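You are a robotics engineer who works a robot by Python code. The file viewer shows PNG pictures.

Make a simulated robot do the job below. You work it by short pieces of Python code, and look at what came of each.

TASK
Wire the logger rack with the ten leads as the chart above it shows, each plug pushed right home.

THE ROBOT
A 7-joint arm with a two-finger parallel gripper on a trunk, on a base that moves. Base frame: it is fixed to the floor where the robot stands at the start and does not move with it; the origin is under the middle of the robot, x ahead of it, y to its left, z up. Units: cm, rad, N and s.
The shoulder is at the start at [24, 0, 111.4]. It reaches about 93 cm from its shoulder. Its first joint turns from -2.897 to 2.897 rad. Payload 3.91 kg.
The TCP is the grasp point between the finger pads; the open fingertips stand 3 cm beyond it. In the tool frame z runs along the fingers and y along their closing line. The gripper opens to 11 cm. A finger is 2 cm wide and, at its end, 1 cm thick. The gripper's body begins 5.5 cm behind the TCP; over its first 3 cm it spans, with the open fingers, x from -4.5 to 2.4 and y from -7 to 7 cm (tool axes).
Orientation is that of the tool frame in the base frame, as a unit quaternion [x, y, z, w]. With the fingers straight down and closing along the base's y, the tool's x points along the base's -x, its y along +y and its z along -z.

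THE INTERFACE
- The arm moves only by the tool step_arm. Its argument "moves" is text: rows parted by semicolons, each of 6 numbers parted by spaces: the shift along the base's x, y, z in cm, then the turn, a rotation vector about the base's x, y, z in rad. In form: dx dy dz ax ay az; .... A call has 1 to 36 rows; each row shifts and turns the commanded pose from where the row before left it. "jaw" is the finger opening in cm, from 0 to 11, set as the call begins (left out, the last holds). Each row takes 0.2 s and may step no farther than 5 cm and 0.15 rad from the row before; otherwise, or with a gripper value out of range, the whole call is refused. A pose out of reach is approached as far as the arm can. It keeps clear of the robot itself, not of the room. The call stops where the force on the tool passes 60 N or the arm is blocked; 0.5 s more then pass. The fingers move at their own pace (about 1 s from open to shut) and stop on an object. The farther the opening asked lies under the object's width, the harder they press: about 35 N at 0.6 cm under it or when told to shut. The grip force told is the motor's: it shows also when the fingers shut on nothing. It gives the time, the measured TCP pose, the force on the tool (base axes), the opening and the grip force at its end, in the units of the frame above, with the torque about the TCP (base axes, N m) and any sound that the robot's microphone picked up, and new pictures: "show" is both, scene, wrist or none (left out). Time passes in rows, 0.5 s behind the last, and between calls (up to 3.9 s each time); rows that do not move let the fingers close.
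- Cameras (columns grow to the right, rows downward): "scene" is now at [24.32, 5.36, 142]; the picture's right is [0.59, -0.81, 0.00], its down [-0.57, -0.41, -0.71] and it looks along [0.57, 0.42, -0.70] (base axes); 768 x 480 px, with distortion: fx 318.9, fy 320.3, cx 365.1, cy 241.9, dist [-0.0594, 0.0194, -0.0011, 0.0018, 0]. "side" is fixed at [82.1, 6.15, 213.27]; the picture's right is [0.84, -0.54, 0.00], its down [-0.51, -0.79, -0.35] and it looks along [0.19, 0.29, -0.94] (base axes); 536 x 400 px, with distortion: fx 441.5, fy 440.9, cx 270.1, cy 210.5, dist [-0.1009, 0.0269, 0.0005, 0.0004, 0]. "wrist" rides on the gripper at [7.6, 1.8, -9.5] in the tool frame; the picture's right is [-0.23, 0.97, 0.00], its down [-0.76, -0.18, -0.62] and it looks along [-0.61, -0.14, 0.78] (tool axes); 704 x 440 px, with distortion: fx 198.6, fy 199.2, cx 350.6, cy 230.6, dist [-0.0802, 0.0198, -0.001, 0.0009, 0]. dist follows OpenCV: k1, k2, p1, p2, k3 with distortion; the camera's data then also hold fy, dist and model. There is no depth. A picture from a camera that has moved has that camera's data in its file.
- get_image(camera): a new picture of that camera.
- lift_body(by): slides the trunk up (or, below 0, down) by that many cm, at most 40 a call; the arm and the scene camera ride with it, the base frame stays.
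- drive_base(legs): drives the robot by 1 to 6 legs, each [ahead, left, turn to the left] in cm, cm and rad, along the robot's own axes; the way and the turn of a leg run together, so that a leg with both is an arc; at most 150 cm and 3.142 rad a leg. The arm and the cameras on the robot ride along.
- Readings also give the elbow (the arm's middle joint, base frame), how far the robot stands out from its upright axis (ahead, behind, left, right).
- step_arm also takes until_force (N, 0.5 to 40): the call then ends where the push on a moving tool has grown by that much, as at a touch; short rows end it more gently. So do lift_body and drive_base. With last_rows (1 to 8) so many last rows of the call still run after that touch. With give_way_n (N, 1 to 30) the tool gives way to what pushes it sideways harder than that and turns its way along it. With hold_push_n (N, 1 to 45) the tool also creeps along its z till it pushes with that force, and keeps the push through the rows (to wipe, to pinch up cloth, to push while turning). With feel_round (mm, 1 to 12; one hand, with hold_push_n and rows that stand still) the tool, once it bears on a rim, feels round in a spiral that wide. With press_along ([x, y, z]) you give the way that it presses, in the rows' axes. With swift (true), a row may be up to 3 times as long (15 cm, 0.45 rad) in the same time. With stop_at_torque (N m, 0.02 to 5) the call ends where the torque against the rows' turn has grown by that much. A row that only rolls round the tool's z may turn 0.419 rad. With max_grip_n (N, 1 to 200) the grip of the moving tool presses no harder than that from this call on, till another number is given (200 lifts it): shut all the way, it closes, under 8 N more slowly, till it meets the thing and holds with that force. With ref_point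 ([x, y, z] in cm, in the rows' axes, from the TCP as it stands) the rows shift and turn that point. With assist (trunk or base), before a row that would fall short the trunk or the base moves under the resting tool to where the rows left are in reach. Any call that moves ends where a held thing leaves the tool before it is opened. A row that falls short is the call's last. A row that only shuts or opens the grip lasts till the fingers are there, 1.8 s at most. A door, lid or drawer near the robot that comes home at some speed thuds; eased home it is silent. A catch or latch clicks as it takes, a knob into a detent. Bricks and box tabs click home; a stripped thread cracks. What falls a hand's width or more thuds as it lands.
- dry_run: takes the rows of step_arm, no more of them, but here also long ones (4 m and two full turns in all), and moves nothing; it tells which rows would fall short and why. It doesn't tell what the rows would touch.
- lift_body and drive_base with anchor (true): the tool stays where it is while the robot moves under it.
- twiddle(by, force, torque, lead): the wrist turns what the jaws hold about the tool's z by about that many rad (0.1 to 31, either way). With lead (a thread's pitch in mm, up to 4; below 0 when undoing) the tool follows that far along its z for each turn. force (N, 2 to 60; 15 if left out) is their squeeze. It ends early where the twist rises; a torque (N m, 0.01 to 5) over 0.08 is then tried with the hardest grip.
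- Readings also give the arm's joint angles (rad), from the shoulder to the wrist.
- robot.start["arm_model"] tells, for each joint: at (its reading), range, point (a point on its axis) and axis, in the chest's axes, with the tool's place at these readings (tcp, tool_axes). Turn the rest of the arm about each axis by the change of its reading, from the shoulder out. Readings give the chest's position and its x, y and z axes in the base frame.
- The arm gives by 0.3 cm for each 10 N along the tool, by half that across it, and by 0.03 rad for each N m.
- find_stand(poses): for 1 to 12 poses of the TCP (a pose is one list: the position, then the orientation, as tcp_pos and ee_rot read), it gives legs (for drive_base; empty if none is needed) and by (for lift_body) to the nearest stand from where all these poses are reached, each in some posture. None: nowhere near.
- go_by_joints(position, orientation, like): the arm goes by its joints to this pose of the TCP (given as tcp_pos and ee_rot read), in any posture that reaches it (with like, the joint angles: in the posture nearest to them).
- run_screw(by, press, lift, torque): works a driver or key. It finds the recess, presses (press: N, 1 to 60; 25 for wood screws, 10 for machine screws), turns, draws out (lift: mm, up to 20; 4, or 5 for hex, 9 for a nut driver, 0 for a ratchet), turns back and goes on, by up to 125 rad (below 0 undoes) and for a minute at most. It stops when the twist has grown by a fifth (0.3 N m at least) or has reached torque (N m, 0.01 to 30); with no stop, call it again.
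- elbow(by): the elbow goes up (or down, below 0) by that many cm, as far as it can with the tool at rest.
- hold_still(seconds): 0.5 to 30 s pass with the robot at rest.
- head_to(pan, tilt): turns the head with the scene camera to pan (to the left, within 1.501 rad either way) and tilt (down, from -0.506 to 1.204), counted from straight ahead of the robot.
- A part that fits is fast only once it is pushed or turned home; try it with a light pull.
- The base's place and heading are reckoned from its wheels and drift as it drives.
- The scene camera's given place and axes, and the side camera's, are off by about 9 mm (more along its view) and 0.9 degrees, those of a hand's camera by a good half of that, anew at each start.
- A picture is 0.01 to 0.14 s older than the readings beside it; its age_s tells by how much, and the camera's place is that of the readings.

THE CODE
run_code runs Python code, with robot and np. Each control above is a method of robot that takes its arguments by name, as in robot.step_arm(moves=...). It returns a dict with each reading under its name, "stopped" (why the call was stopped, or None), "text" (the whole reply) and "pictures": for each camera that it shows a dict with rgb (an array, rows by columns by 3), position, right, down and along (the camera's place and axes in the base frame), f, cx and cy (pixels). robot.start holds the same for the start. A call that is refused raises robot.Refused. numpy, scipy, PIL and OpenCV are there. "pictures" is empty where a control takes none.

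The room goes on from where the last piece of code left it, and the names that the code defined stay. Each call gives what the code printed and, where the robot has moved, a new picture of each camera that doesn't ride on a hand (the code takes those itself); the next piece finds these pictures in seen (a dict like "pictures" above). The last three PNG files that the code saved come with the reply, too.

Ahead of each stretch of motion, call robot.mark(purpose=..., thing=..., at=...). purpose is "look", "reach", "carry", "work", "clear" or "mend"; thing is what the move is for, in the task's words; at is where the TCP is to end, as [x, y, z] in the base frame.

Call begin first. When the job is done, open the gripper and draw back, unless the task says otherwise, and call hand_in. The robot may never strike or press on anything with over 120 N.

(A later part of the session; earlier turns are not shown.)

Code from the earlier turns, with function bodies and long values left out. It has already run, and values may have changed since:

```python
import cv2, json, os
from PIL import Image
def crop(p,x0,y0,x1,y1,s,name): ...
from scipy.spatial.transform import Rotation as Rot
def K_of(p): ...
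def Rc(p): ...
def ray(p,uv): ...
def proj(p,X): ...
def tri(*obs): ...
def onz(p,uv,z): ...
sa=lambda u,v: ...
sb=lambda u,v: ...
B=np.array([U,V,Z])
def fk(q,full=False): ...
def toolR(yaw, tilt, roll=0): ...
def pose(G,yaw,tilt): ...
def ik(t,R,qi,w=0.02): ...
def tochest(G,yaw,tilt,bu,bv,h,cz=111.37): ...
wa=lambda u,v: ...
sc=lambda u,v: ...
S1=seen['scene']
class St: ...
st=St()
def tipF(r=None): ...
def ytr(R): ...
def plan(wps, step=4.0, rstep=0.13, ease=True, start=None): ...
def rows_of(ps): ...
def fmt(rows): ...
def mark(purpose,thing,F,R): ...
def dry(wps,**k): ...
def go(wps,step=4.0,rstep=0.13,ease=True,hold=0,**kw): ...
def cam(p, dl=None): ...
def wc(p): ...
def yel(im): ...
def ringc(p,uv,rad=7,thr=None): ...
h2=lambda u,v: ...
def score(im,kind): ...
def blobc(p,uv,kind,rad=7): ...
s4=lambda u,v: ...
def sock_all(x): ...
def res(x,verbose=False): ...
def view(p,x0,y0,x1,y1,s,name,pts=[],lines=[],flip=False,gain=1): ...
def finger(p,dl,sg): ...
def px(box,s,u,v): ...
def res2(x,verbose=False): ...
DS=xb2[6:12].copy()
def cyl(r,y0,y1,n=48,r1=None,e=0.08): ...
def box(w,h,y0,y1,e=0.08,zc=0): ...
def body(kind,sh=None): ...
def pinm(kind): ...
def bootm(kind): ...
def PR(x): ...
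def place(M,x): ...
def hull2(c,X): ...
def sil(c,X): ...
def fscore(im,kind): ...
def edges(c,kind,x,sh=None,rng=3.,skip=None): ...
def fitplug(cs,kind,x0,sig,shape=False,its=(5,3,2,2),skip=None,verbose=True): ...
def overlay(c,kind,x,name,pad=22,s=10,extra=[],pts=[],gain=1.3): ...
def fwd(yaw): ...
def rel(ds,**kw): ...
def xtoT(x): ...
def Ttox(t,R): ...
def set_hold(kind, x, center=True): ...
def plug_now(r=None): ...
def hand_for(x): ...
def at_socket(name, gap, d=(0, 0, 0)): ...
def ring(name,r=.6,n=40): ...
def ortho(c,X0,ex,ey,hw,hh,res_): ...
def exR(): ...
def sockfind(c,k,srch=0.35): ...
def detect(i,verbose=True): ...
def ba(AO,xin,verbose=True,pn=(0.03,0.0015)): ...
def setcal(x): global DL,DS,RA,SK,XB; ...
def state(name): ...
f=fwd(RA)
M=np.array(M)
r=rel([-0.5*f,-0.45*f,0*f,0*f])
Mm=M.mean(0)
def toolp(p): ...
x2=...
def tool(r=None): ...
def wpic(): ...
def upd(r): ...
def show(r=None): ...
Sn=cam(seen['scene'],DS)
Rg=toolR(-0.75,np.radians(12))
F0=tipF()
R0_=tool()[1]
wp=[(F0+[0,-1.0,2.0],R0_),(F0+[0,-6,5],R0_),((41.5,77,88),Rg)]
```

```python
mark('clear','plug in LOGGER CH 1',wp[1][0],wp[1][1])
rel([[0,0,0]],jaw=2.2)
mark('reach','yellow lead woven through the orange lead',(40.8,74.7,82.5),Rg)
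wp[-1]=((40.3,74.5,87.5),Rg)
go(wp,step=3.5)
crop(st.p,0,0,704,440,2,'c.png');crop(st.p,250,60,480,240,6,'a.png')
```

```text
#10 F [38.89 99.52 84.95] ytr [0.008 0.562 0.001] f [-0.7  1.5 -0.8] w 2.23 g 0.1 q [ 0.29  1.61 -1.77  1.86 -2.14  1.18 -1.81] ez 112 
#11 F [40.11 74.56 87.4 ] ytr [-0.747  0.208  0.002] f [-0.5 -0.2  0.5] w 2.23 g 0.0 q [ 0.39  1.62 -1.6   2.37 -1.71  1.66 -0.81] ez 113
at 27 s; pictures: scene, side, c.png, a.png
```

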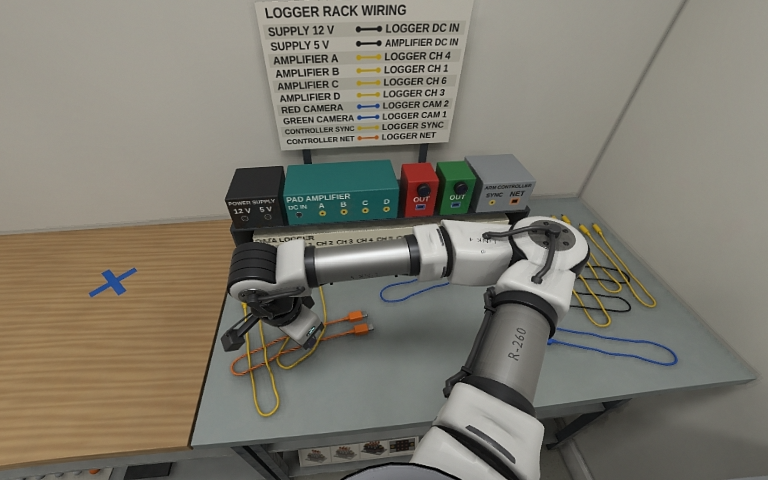

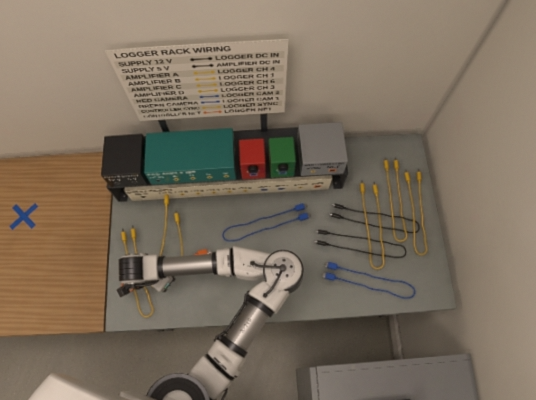

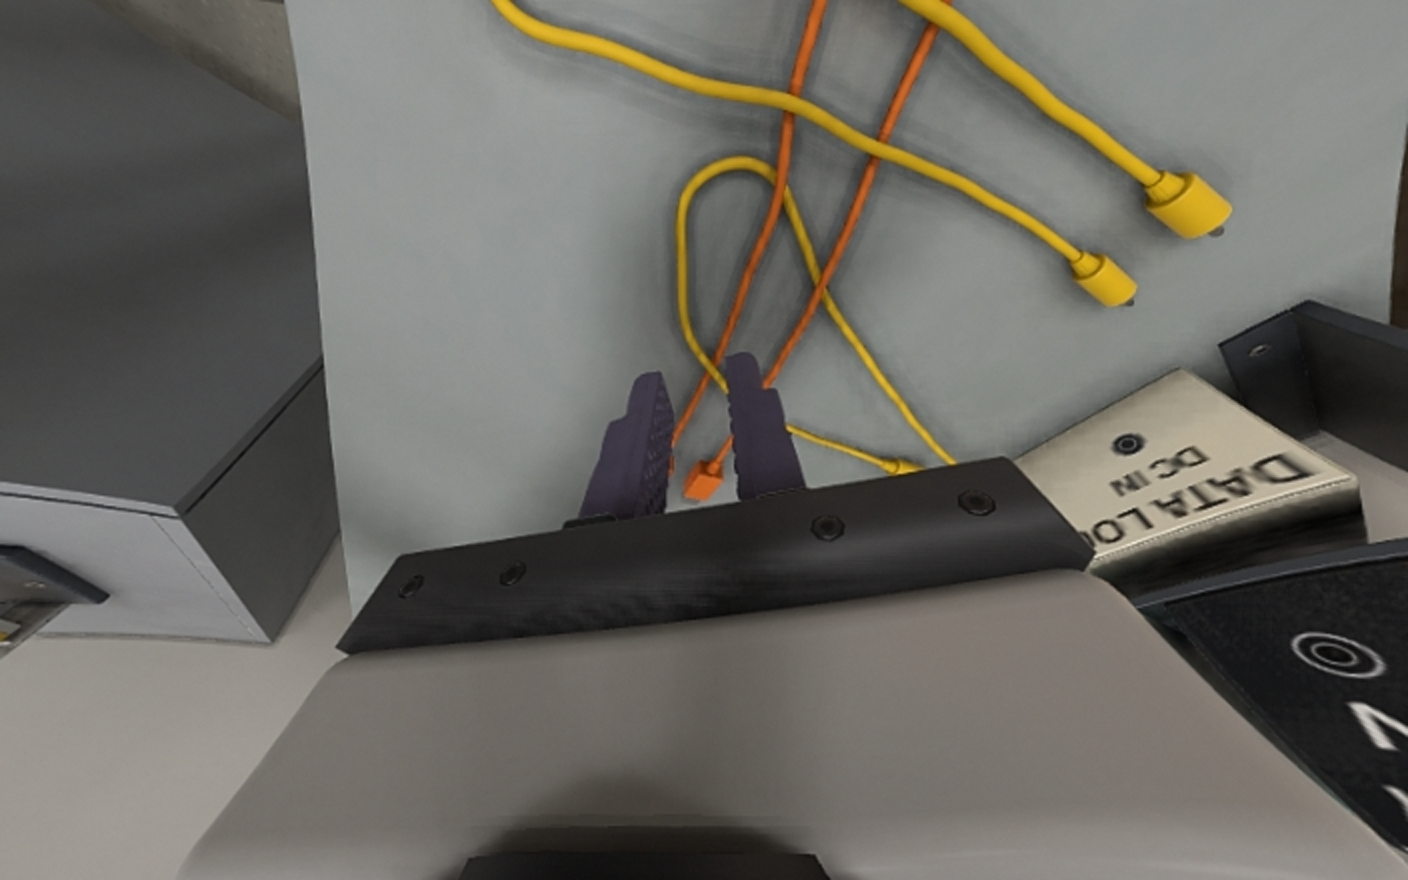

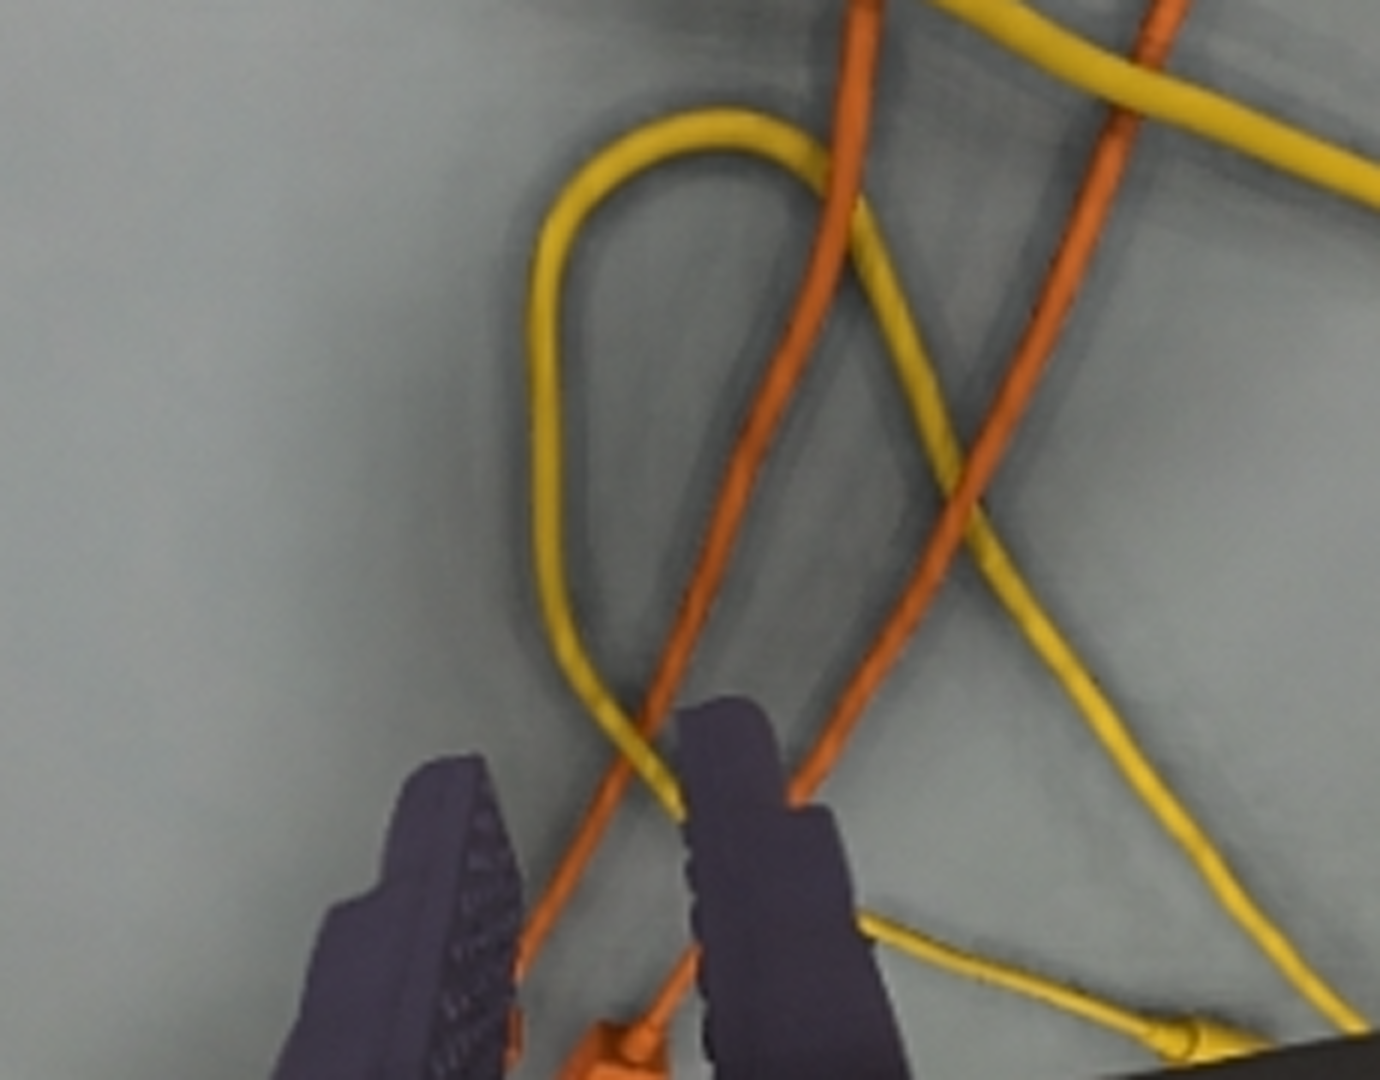

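```python
ZB=82.1
def top(c,u0,u1,v0,v1,z=ZB+.3,ppc=30,name='t.png',grid=5,lines=[],gain=1.2):
    X0=np.array([(u0+u1)/2,(v0+v1)/2,z]);im=ortho(c,X0,np.array([1.,0,0]),np.array([0,1.,0]),(u1-u0)/2,(v1-v0)/2,1/ppc)
    im=np.ascontiguousarray((255*(im/255.)**(1/gain)).astype(np.uint8));ov=im.copy()
    for u in np.arange(np.ceil(u0/grid)*grid,u1,grid):
        x=int((u-u0)*ppc);cv2.line(ov,(x,0),(x,im.shape[0]),(255,255,255),1);cv2.putText(im,'%g'%u,(x+2,14),0,.5,(255,0,0),1)
    for v in np.arange(np.ceil(v0/grid)*grid,v1,grid):
        y=int((v1-v)*ppc);cv2.line(ov,(0,y),(im.shape[1],y),(255,255,255),1);cv2.putText(im,'%g'%v,(2,y-2),0,.5,(255,0,0),1)
    im=cv2.addWeighted(im,.75,ov,.25,0)
    for L,col in lines:
        cv2.polylines(im,[np.array([[(a[0]-u0)*ppc*16,(v1-a[1])*ppc*16] for a in L]).astype(np.int32)],False,col,1,cv2.LINE_AA,4)
    if name: Image.fromarray(im).save(name)
    return im
top(wc(st.p),28,52,64,88,ppc=45,name='a.png',grid=2);
```

```text
at 27 s; pictures: a.png
```

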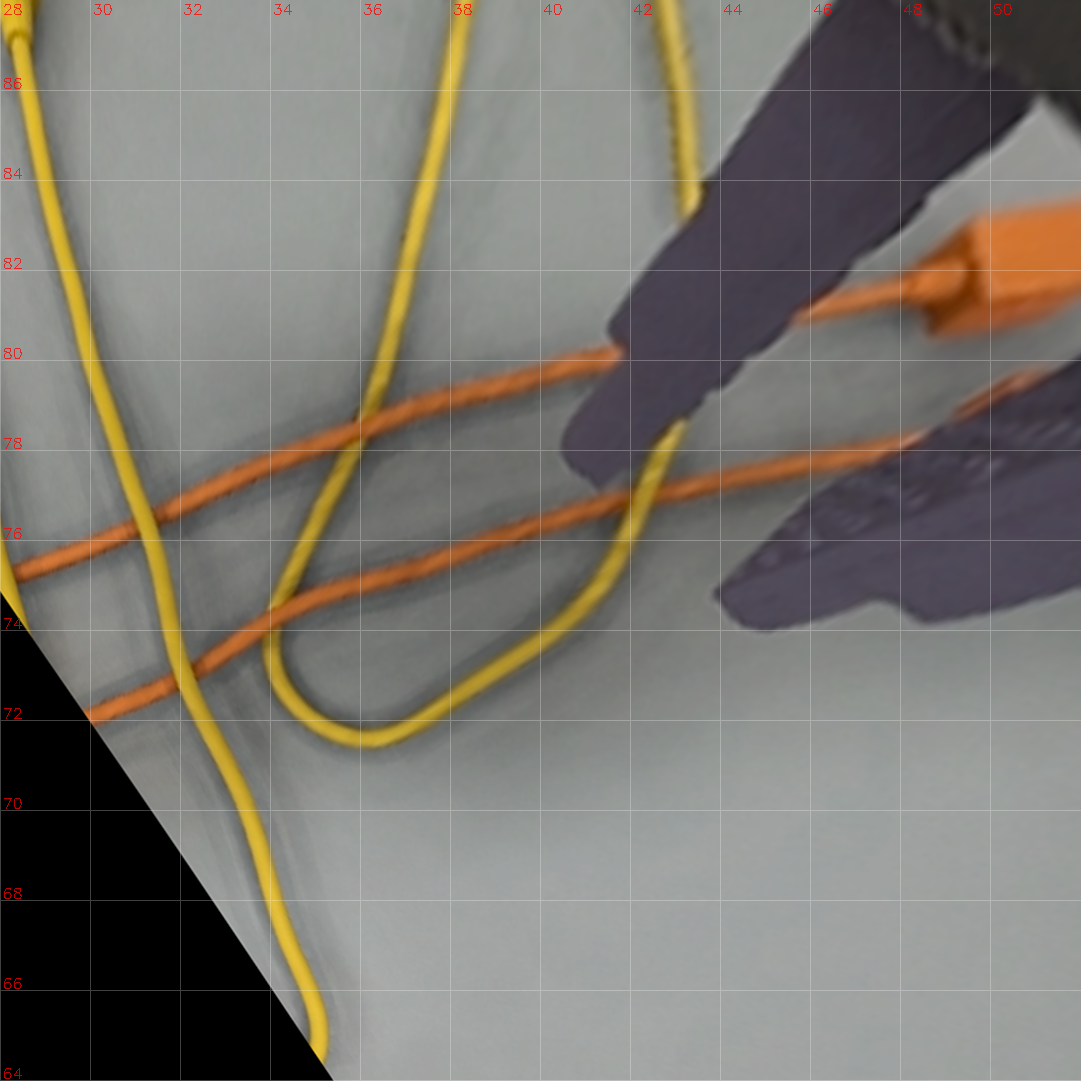

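```python
Rg=toolR(-0.05,np.radians(6));G=np.array([42.75,78.75,82.25])
mark('reach','yellow lead woven through the orange lead',G,Rg)
go([(G+[0,0,3],Rg),(G+[0,0,1.3],Rg)],step=2.5,jaw=1.4)
c=wc(st.p);crop(st.p,280,110,420,240,8,'b.png');top(c,36,50,72,86,z=82.5,ppc=70,name='a.png',grid=1);
```

```text
#12 F [42.85 78.75 83.64] ytr [-0.052  0.105 -0.001] f [-0.4  0.1 -0.7] w 1.4 g 0.1 q [ 0.54  1.56 -1.69  2.26 -1.76  1.47 -1.75] ez 110
at 29 s; pictures: scene, side, b.png, a.png
```

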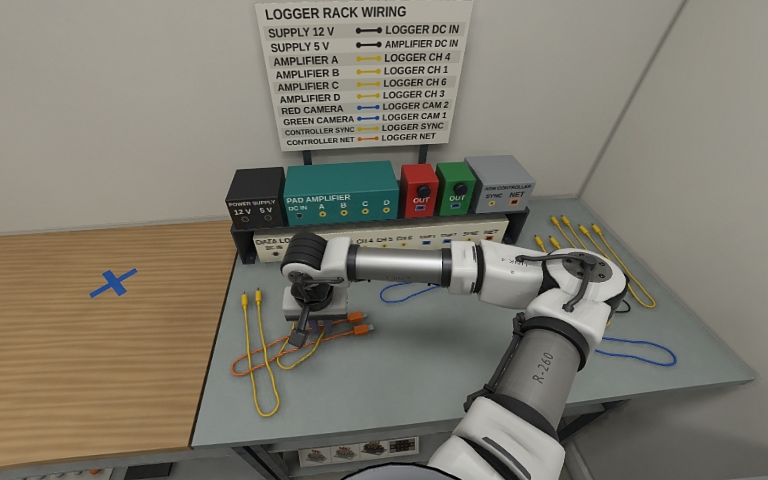

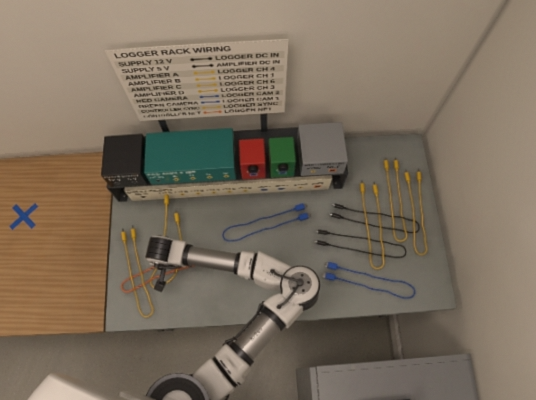

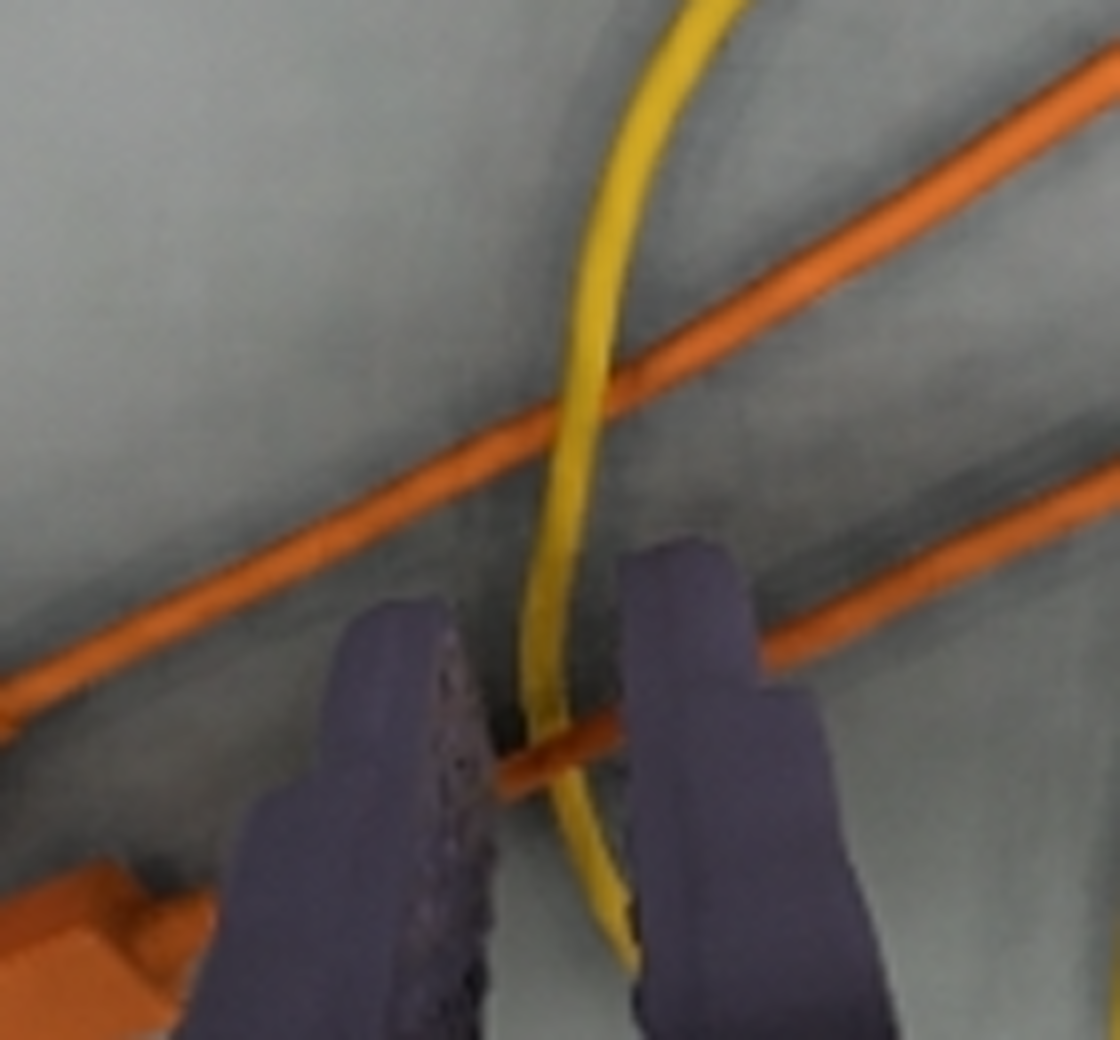

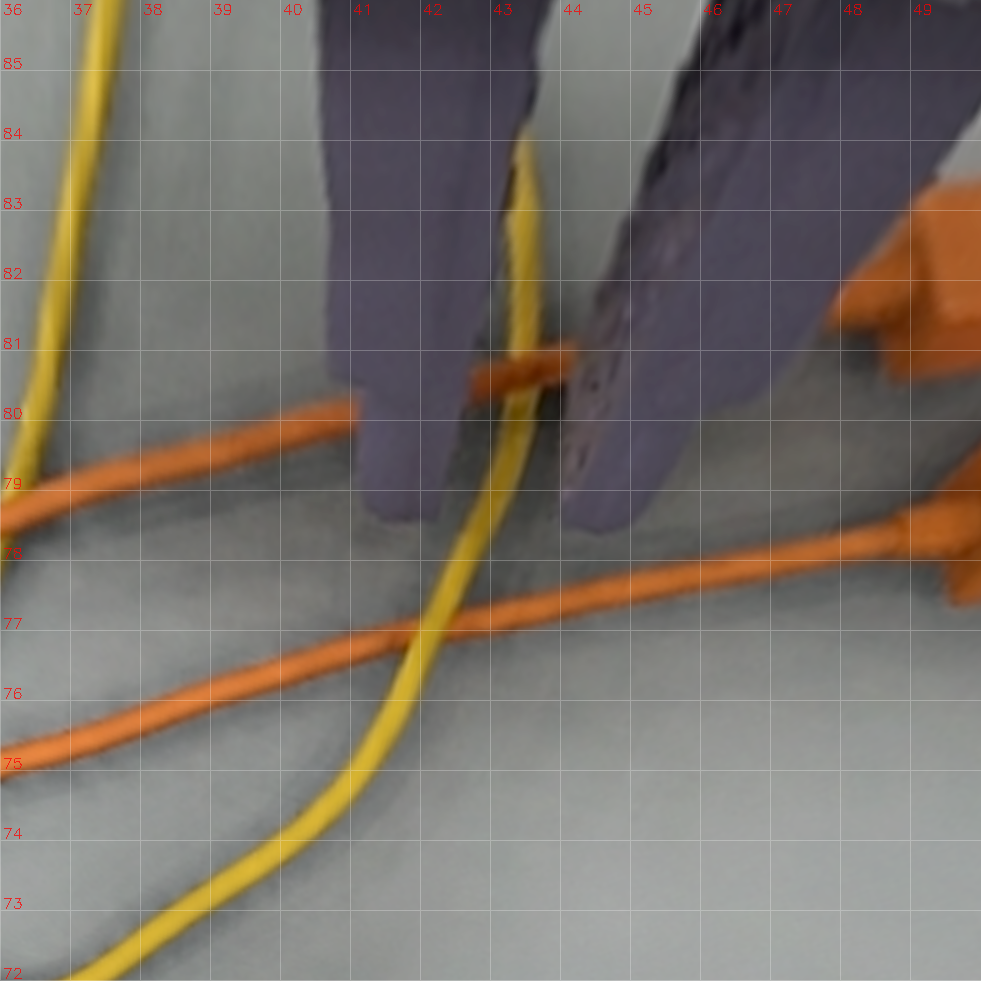

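```python
rel([[0,0.02,-.5],[0,0,-.4],[0,0,-.25],[0,0,-.22]],until_force=4)
rel([[0,0,0]],jaw=0)
crop(st.p,280,110,420,240,8,'b.png')
```

```text
#13 F [42.8  78.9  82.52] ytr [-0.053  0.107 -0.   ] f [-0.7  0.3  0.5] w 1.43 g 0.1 q [ 0.53  1.54 -1.72  2.25 -1.79  1.46 -1.74] ez 110 
#14 F [42.79 78.9  82.53] ytr [-0.053  0.107 -0.   ] f [0.3 0.1 0. ] w 0.23 g 34.7 q [ 0.53  1.54 -1.72  2.25 -1.79  1.46 -1.74] ez 109
at 30 s; pictures: scene, side, b.png
```

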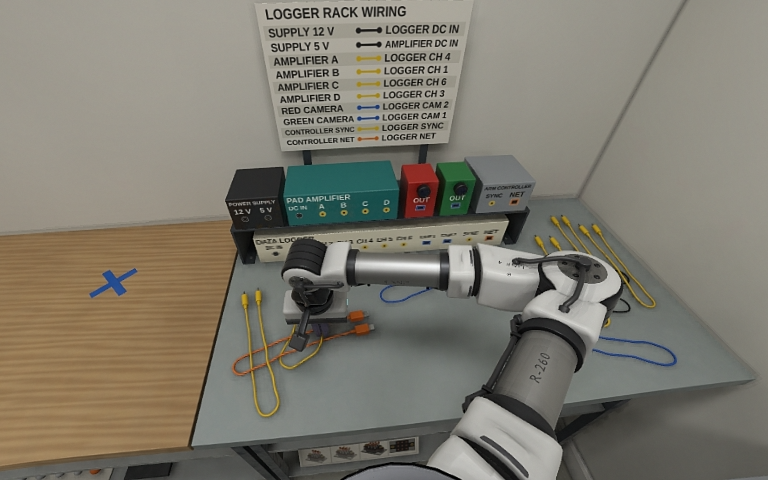

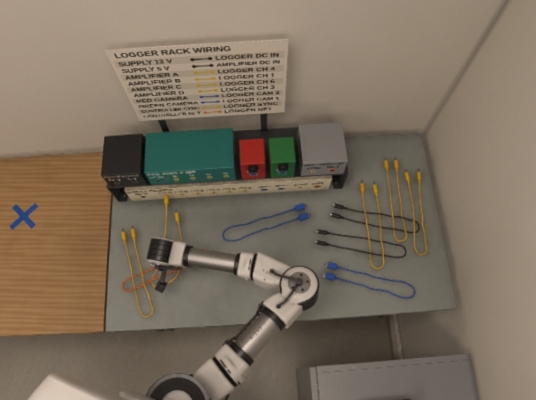

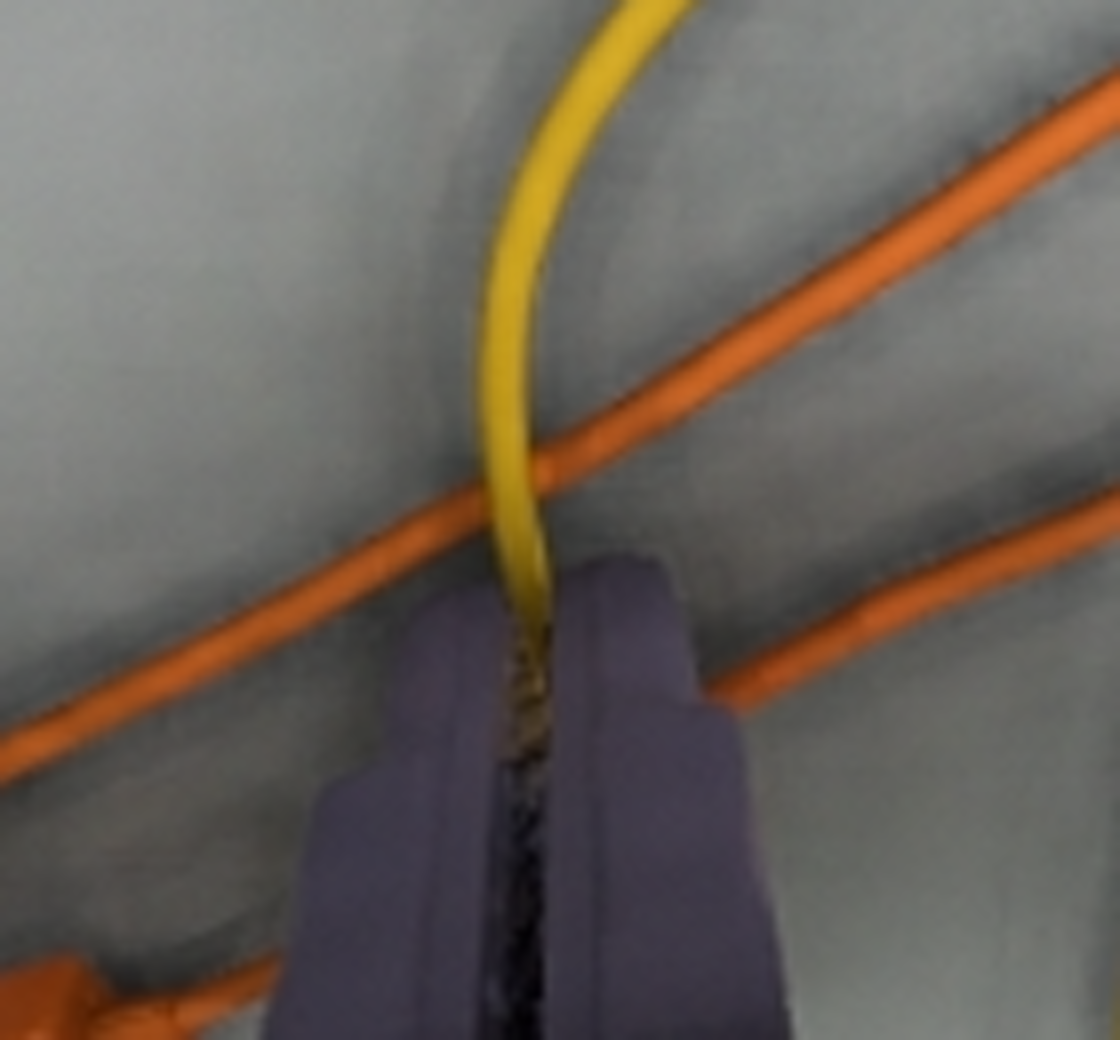

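```python
mark('work','yellow lead woven through the orange lead',(35,68,92),toolR(-.5,.35))
go([((42.4,77.9,84.3),Rg),((39.5,73,86.5),toolR(-.3,.25)),((36.5,69.3,89.5),toolR(-.5,.35))],step=1.8)
crop(st.p,200,60,520,300,4,'b.png')
```

```text
#15 F [36.56 69.13 89.36] ytr [-0.495  0.347  0.004] f [ 0.8  0.1 -0.2] w 0.25 g 34.5 q [ 0.22  1.68 -1.6   2.54 -1.76  1.72 -0.72] ez 115
at 33 s; pictures: scene, side, b.png
```

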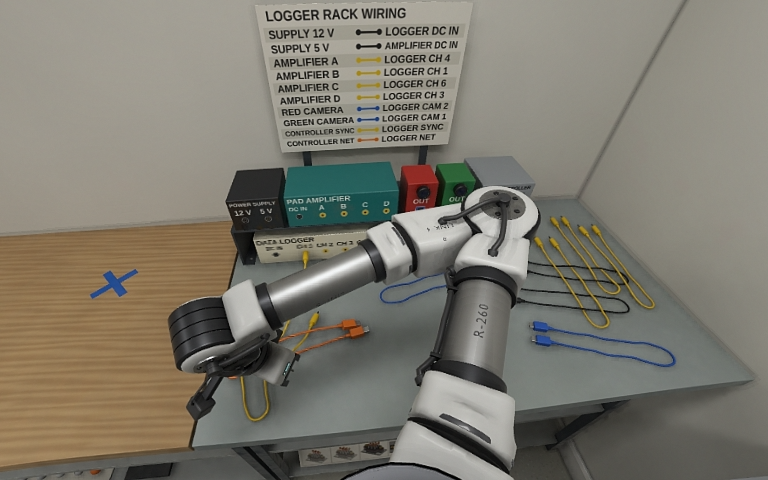

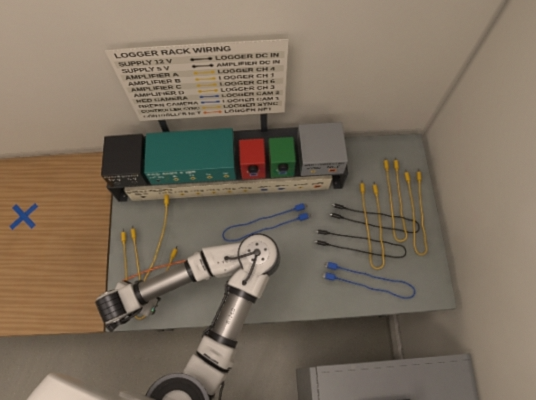

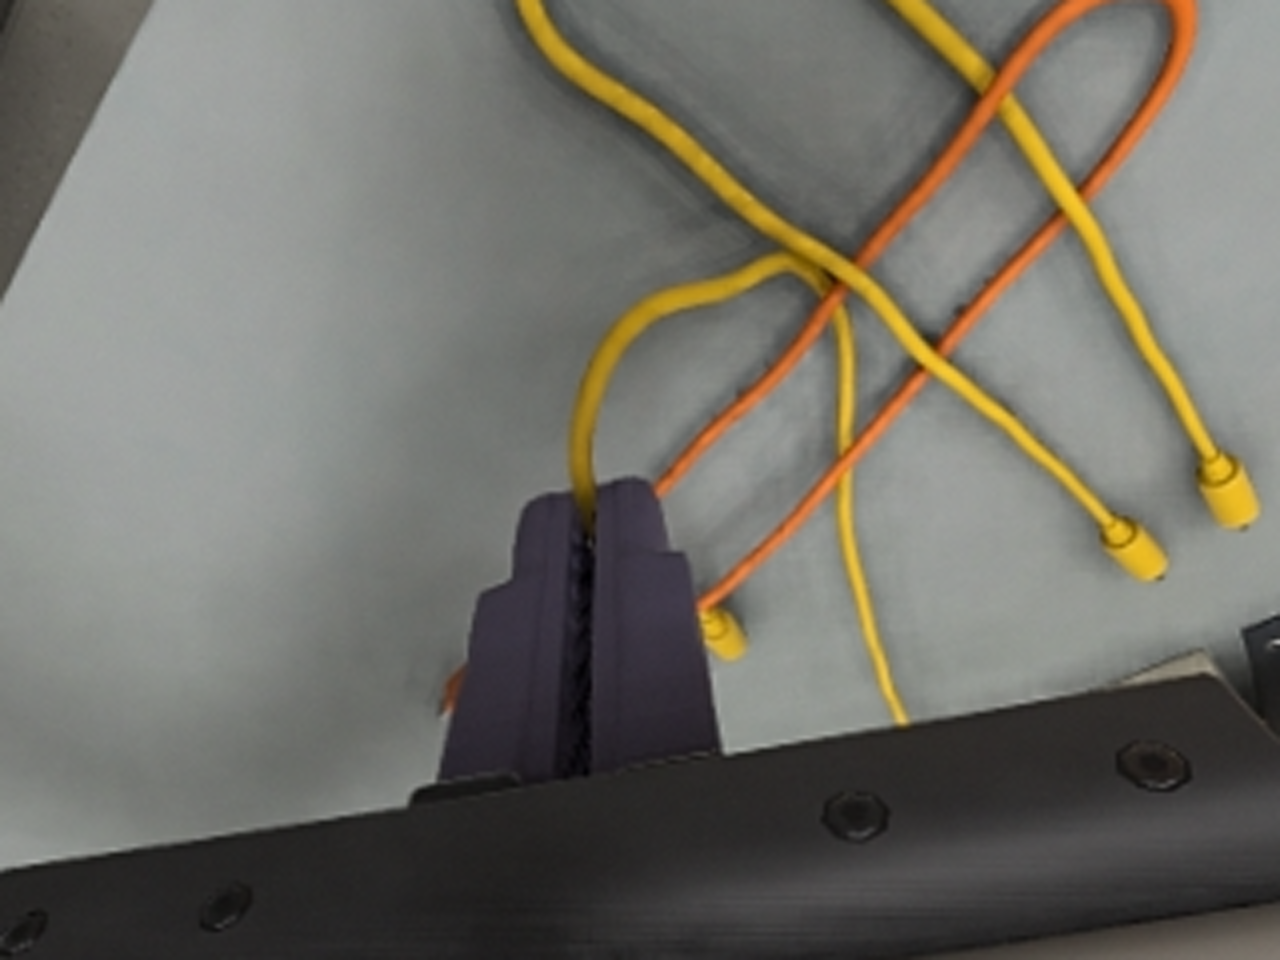

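```python
def tile(ims,name):
    h=max(i.shape[0] for i in ims);Image.fromarray(np.hstack([np.pad(i,((0,h-i.shape[0]),(0,6),(0,0))) for i in ims])).save(name)
def zoom(p,uv,r=12,s=14,interp=cv2.INTER_LANCZOS4):
    u,v=int(round(uv[0])),int(round(uv[1]));return cv2.resize(p['rgb'][max(v-r,0):v+r,max(u-r,0):u+r],None,fx=s,fy=s,interpolation=interp)
tile([zoom(S1,(251,371)),zoom(S1,(250,355)),zoom(S1,(321,347)),zoom(st.p,(448,84))],'a.png')
top(cam(seen['scene'],DS),20,60,60,100,ppc=25,name='b.png');top(wc(st.p),20,60,60,100,ppc=25,name='c.png');
```

```text
at 33 s; pictures: a.png, b.png, c.png
```

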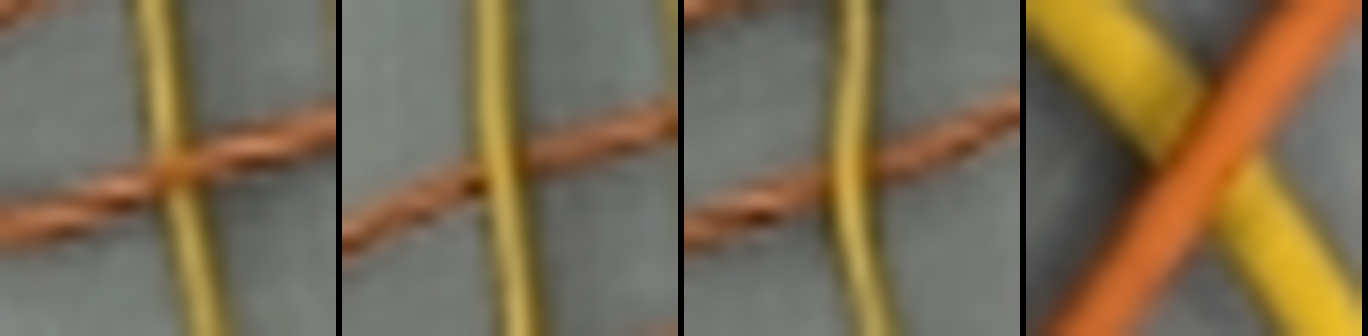

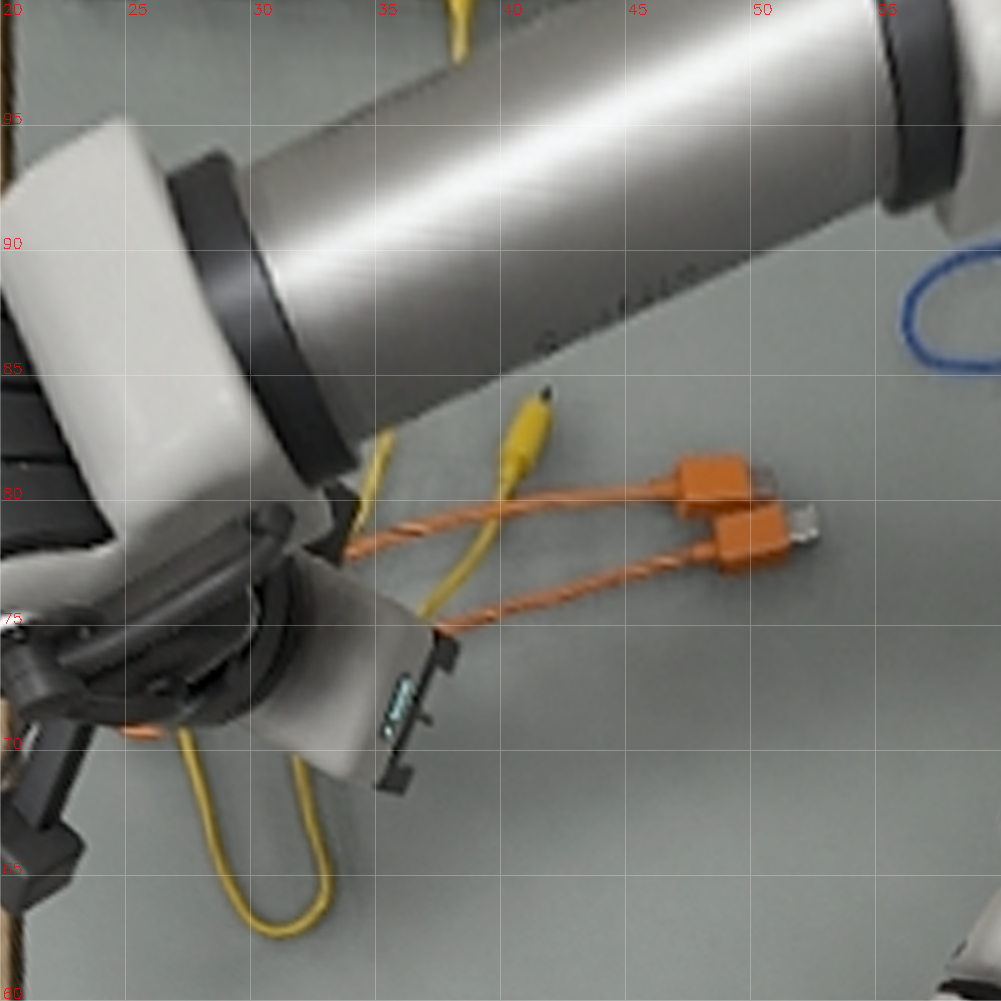

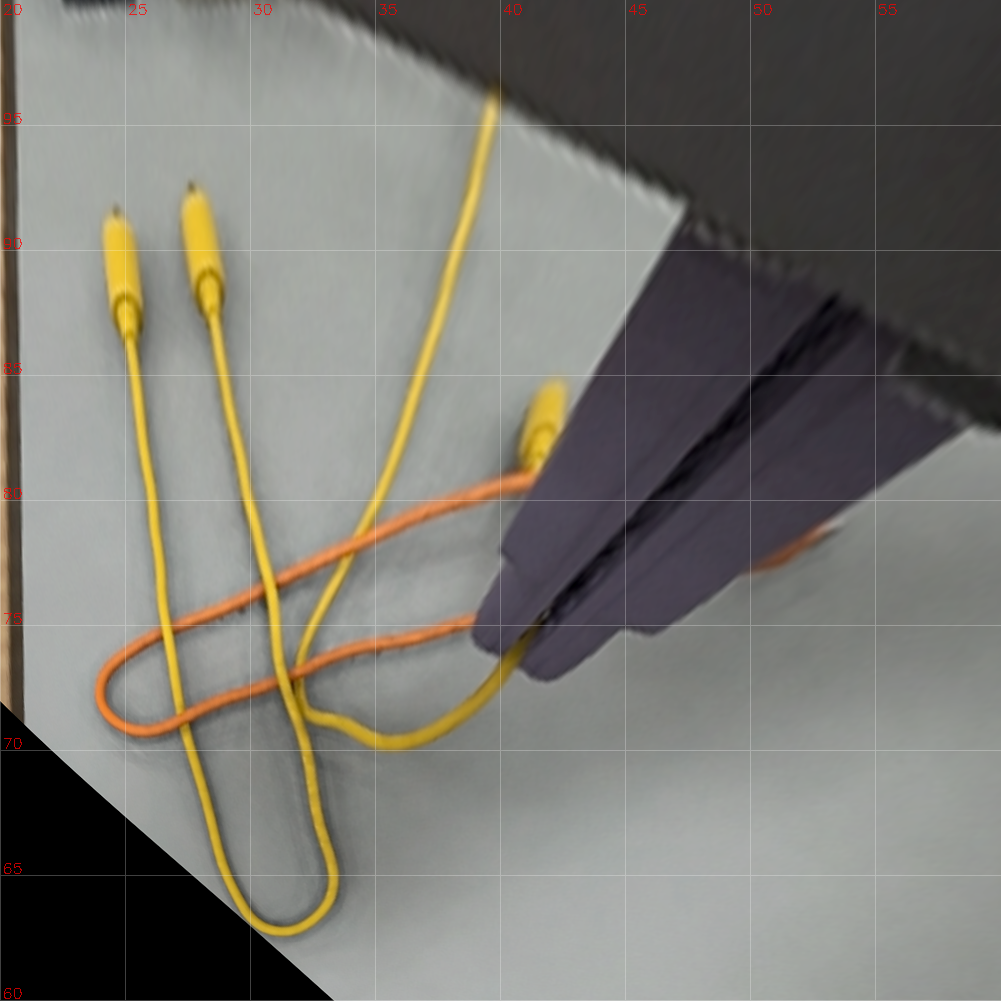

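```python
go([((34,66.8,91),toolR(-.55,.35)),((32,65,93),toolR(-.6,.35))],step=1.5)
crop(st.p,200,60,520,300,4,'b.png')
s=robot.get_image(camera='scene')['pictures']['scene'];top(cam(s,DS),20,60,60,100,ppc=25,name='a.png');
```

```text
#16 F [32.12 65.18 92.86] ytr [-0.602  0.346 -0.002] f [ 1.6  1.9 -0.5] w 0.25 g 35.0 q [-0.01  1.8  -1.51  2.5  -1.53  1.74 -0.43] ez 120
at 35 s; pictures: scene, side, b.png, a.png
```

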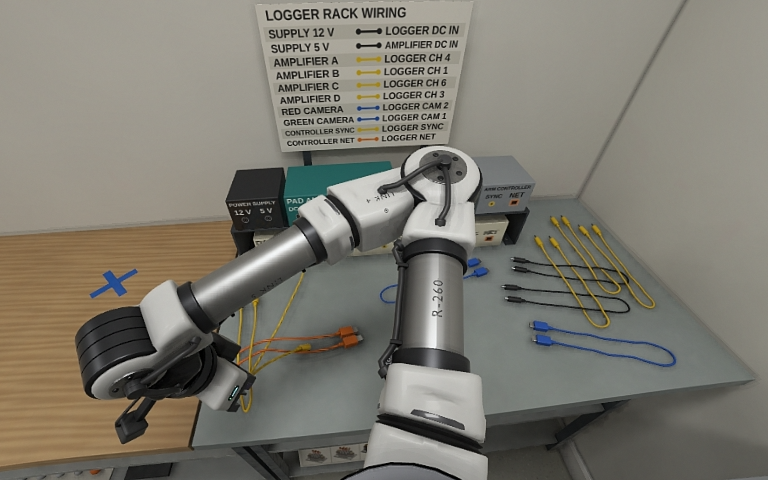

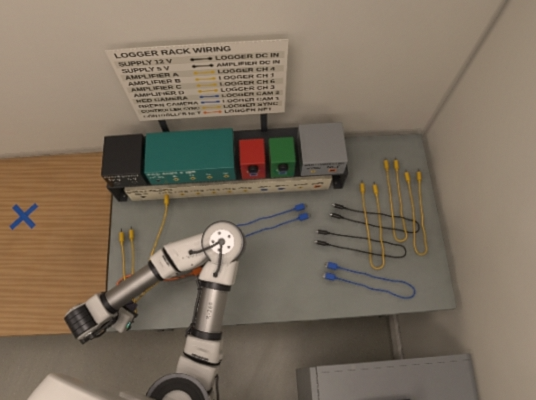

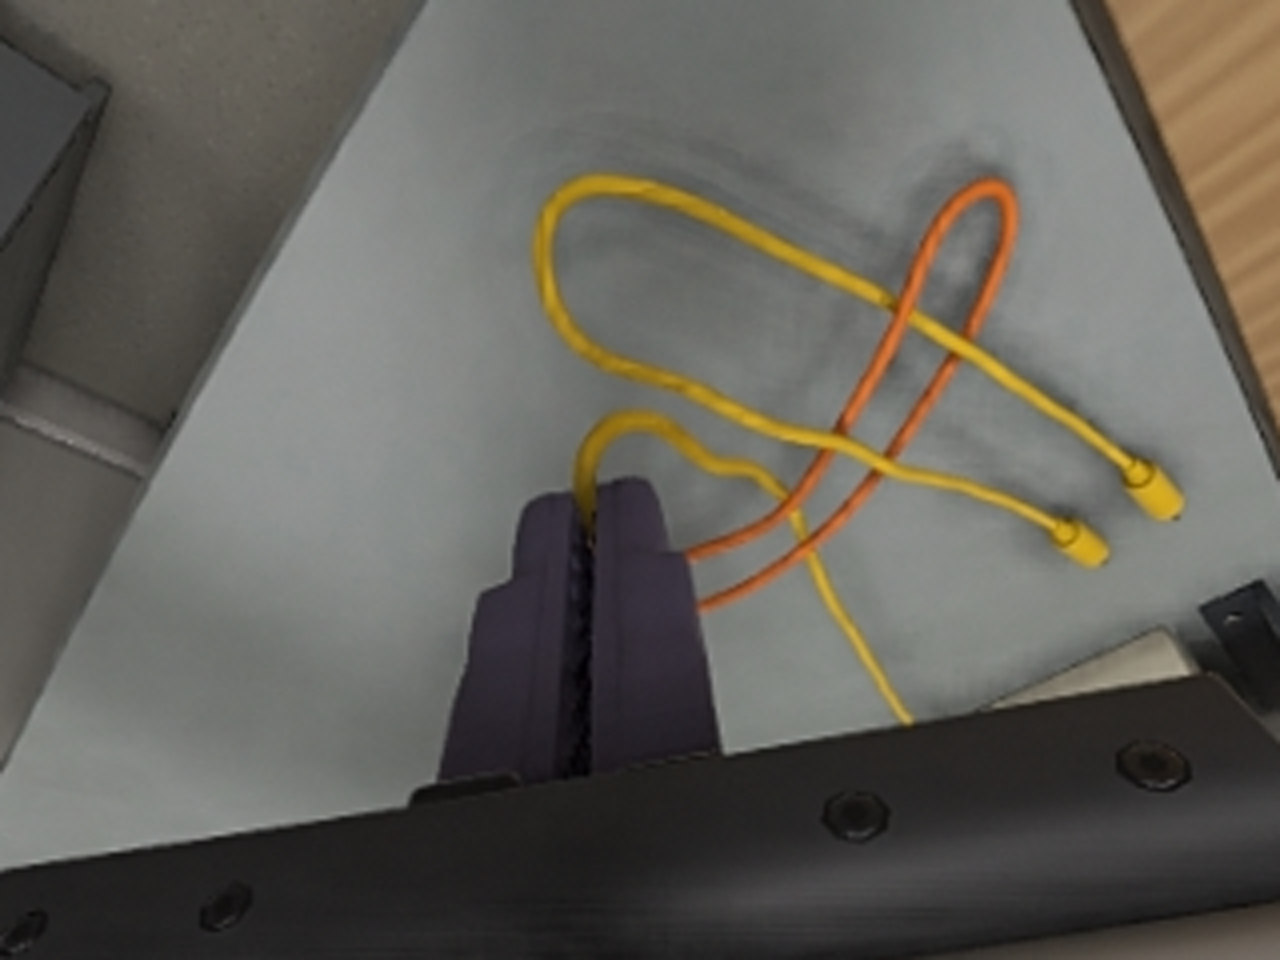

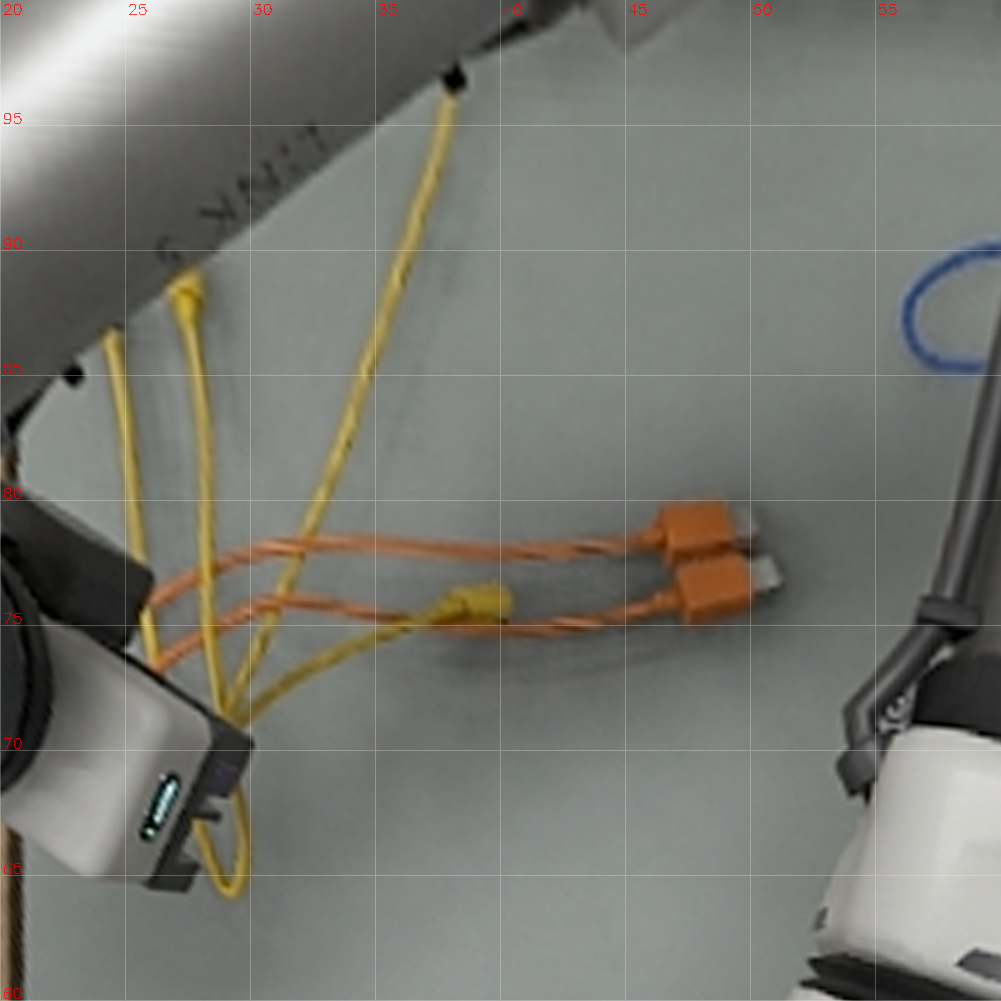

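```python
Rg=toolR(-1.6,.15)
wp=[((34,68.3,92.3),toolR(-1.0,.28)),((36,69.5,90.5),Rg),((37,69.5,83.3),Rg)]
print(dry(wp))
mark('carry','free end of the CH 1 lead',wp[-1][0],Rg)
go(wp,step=2.5)
s=robot.get_image(camera='scene')['pictures']['scene'];top(cam(s,DS),20,65,58,100,ppc=25,name='a.png');crop(st.p,0,0,704,440,2,'c.png')
```

```text
every row is in reach
#17 F [36.79 69.37 83.34] ytr [-1.601  0.153  0.001] f [-0.1  0.6  0.5] w 0.24 g 35.4 q [ 0.25  1.63 -1.75  2.36 -1.63  1.55  0.17] ez 113
at 38 s; pictures: scene, side, a.png, c.png
```

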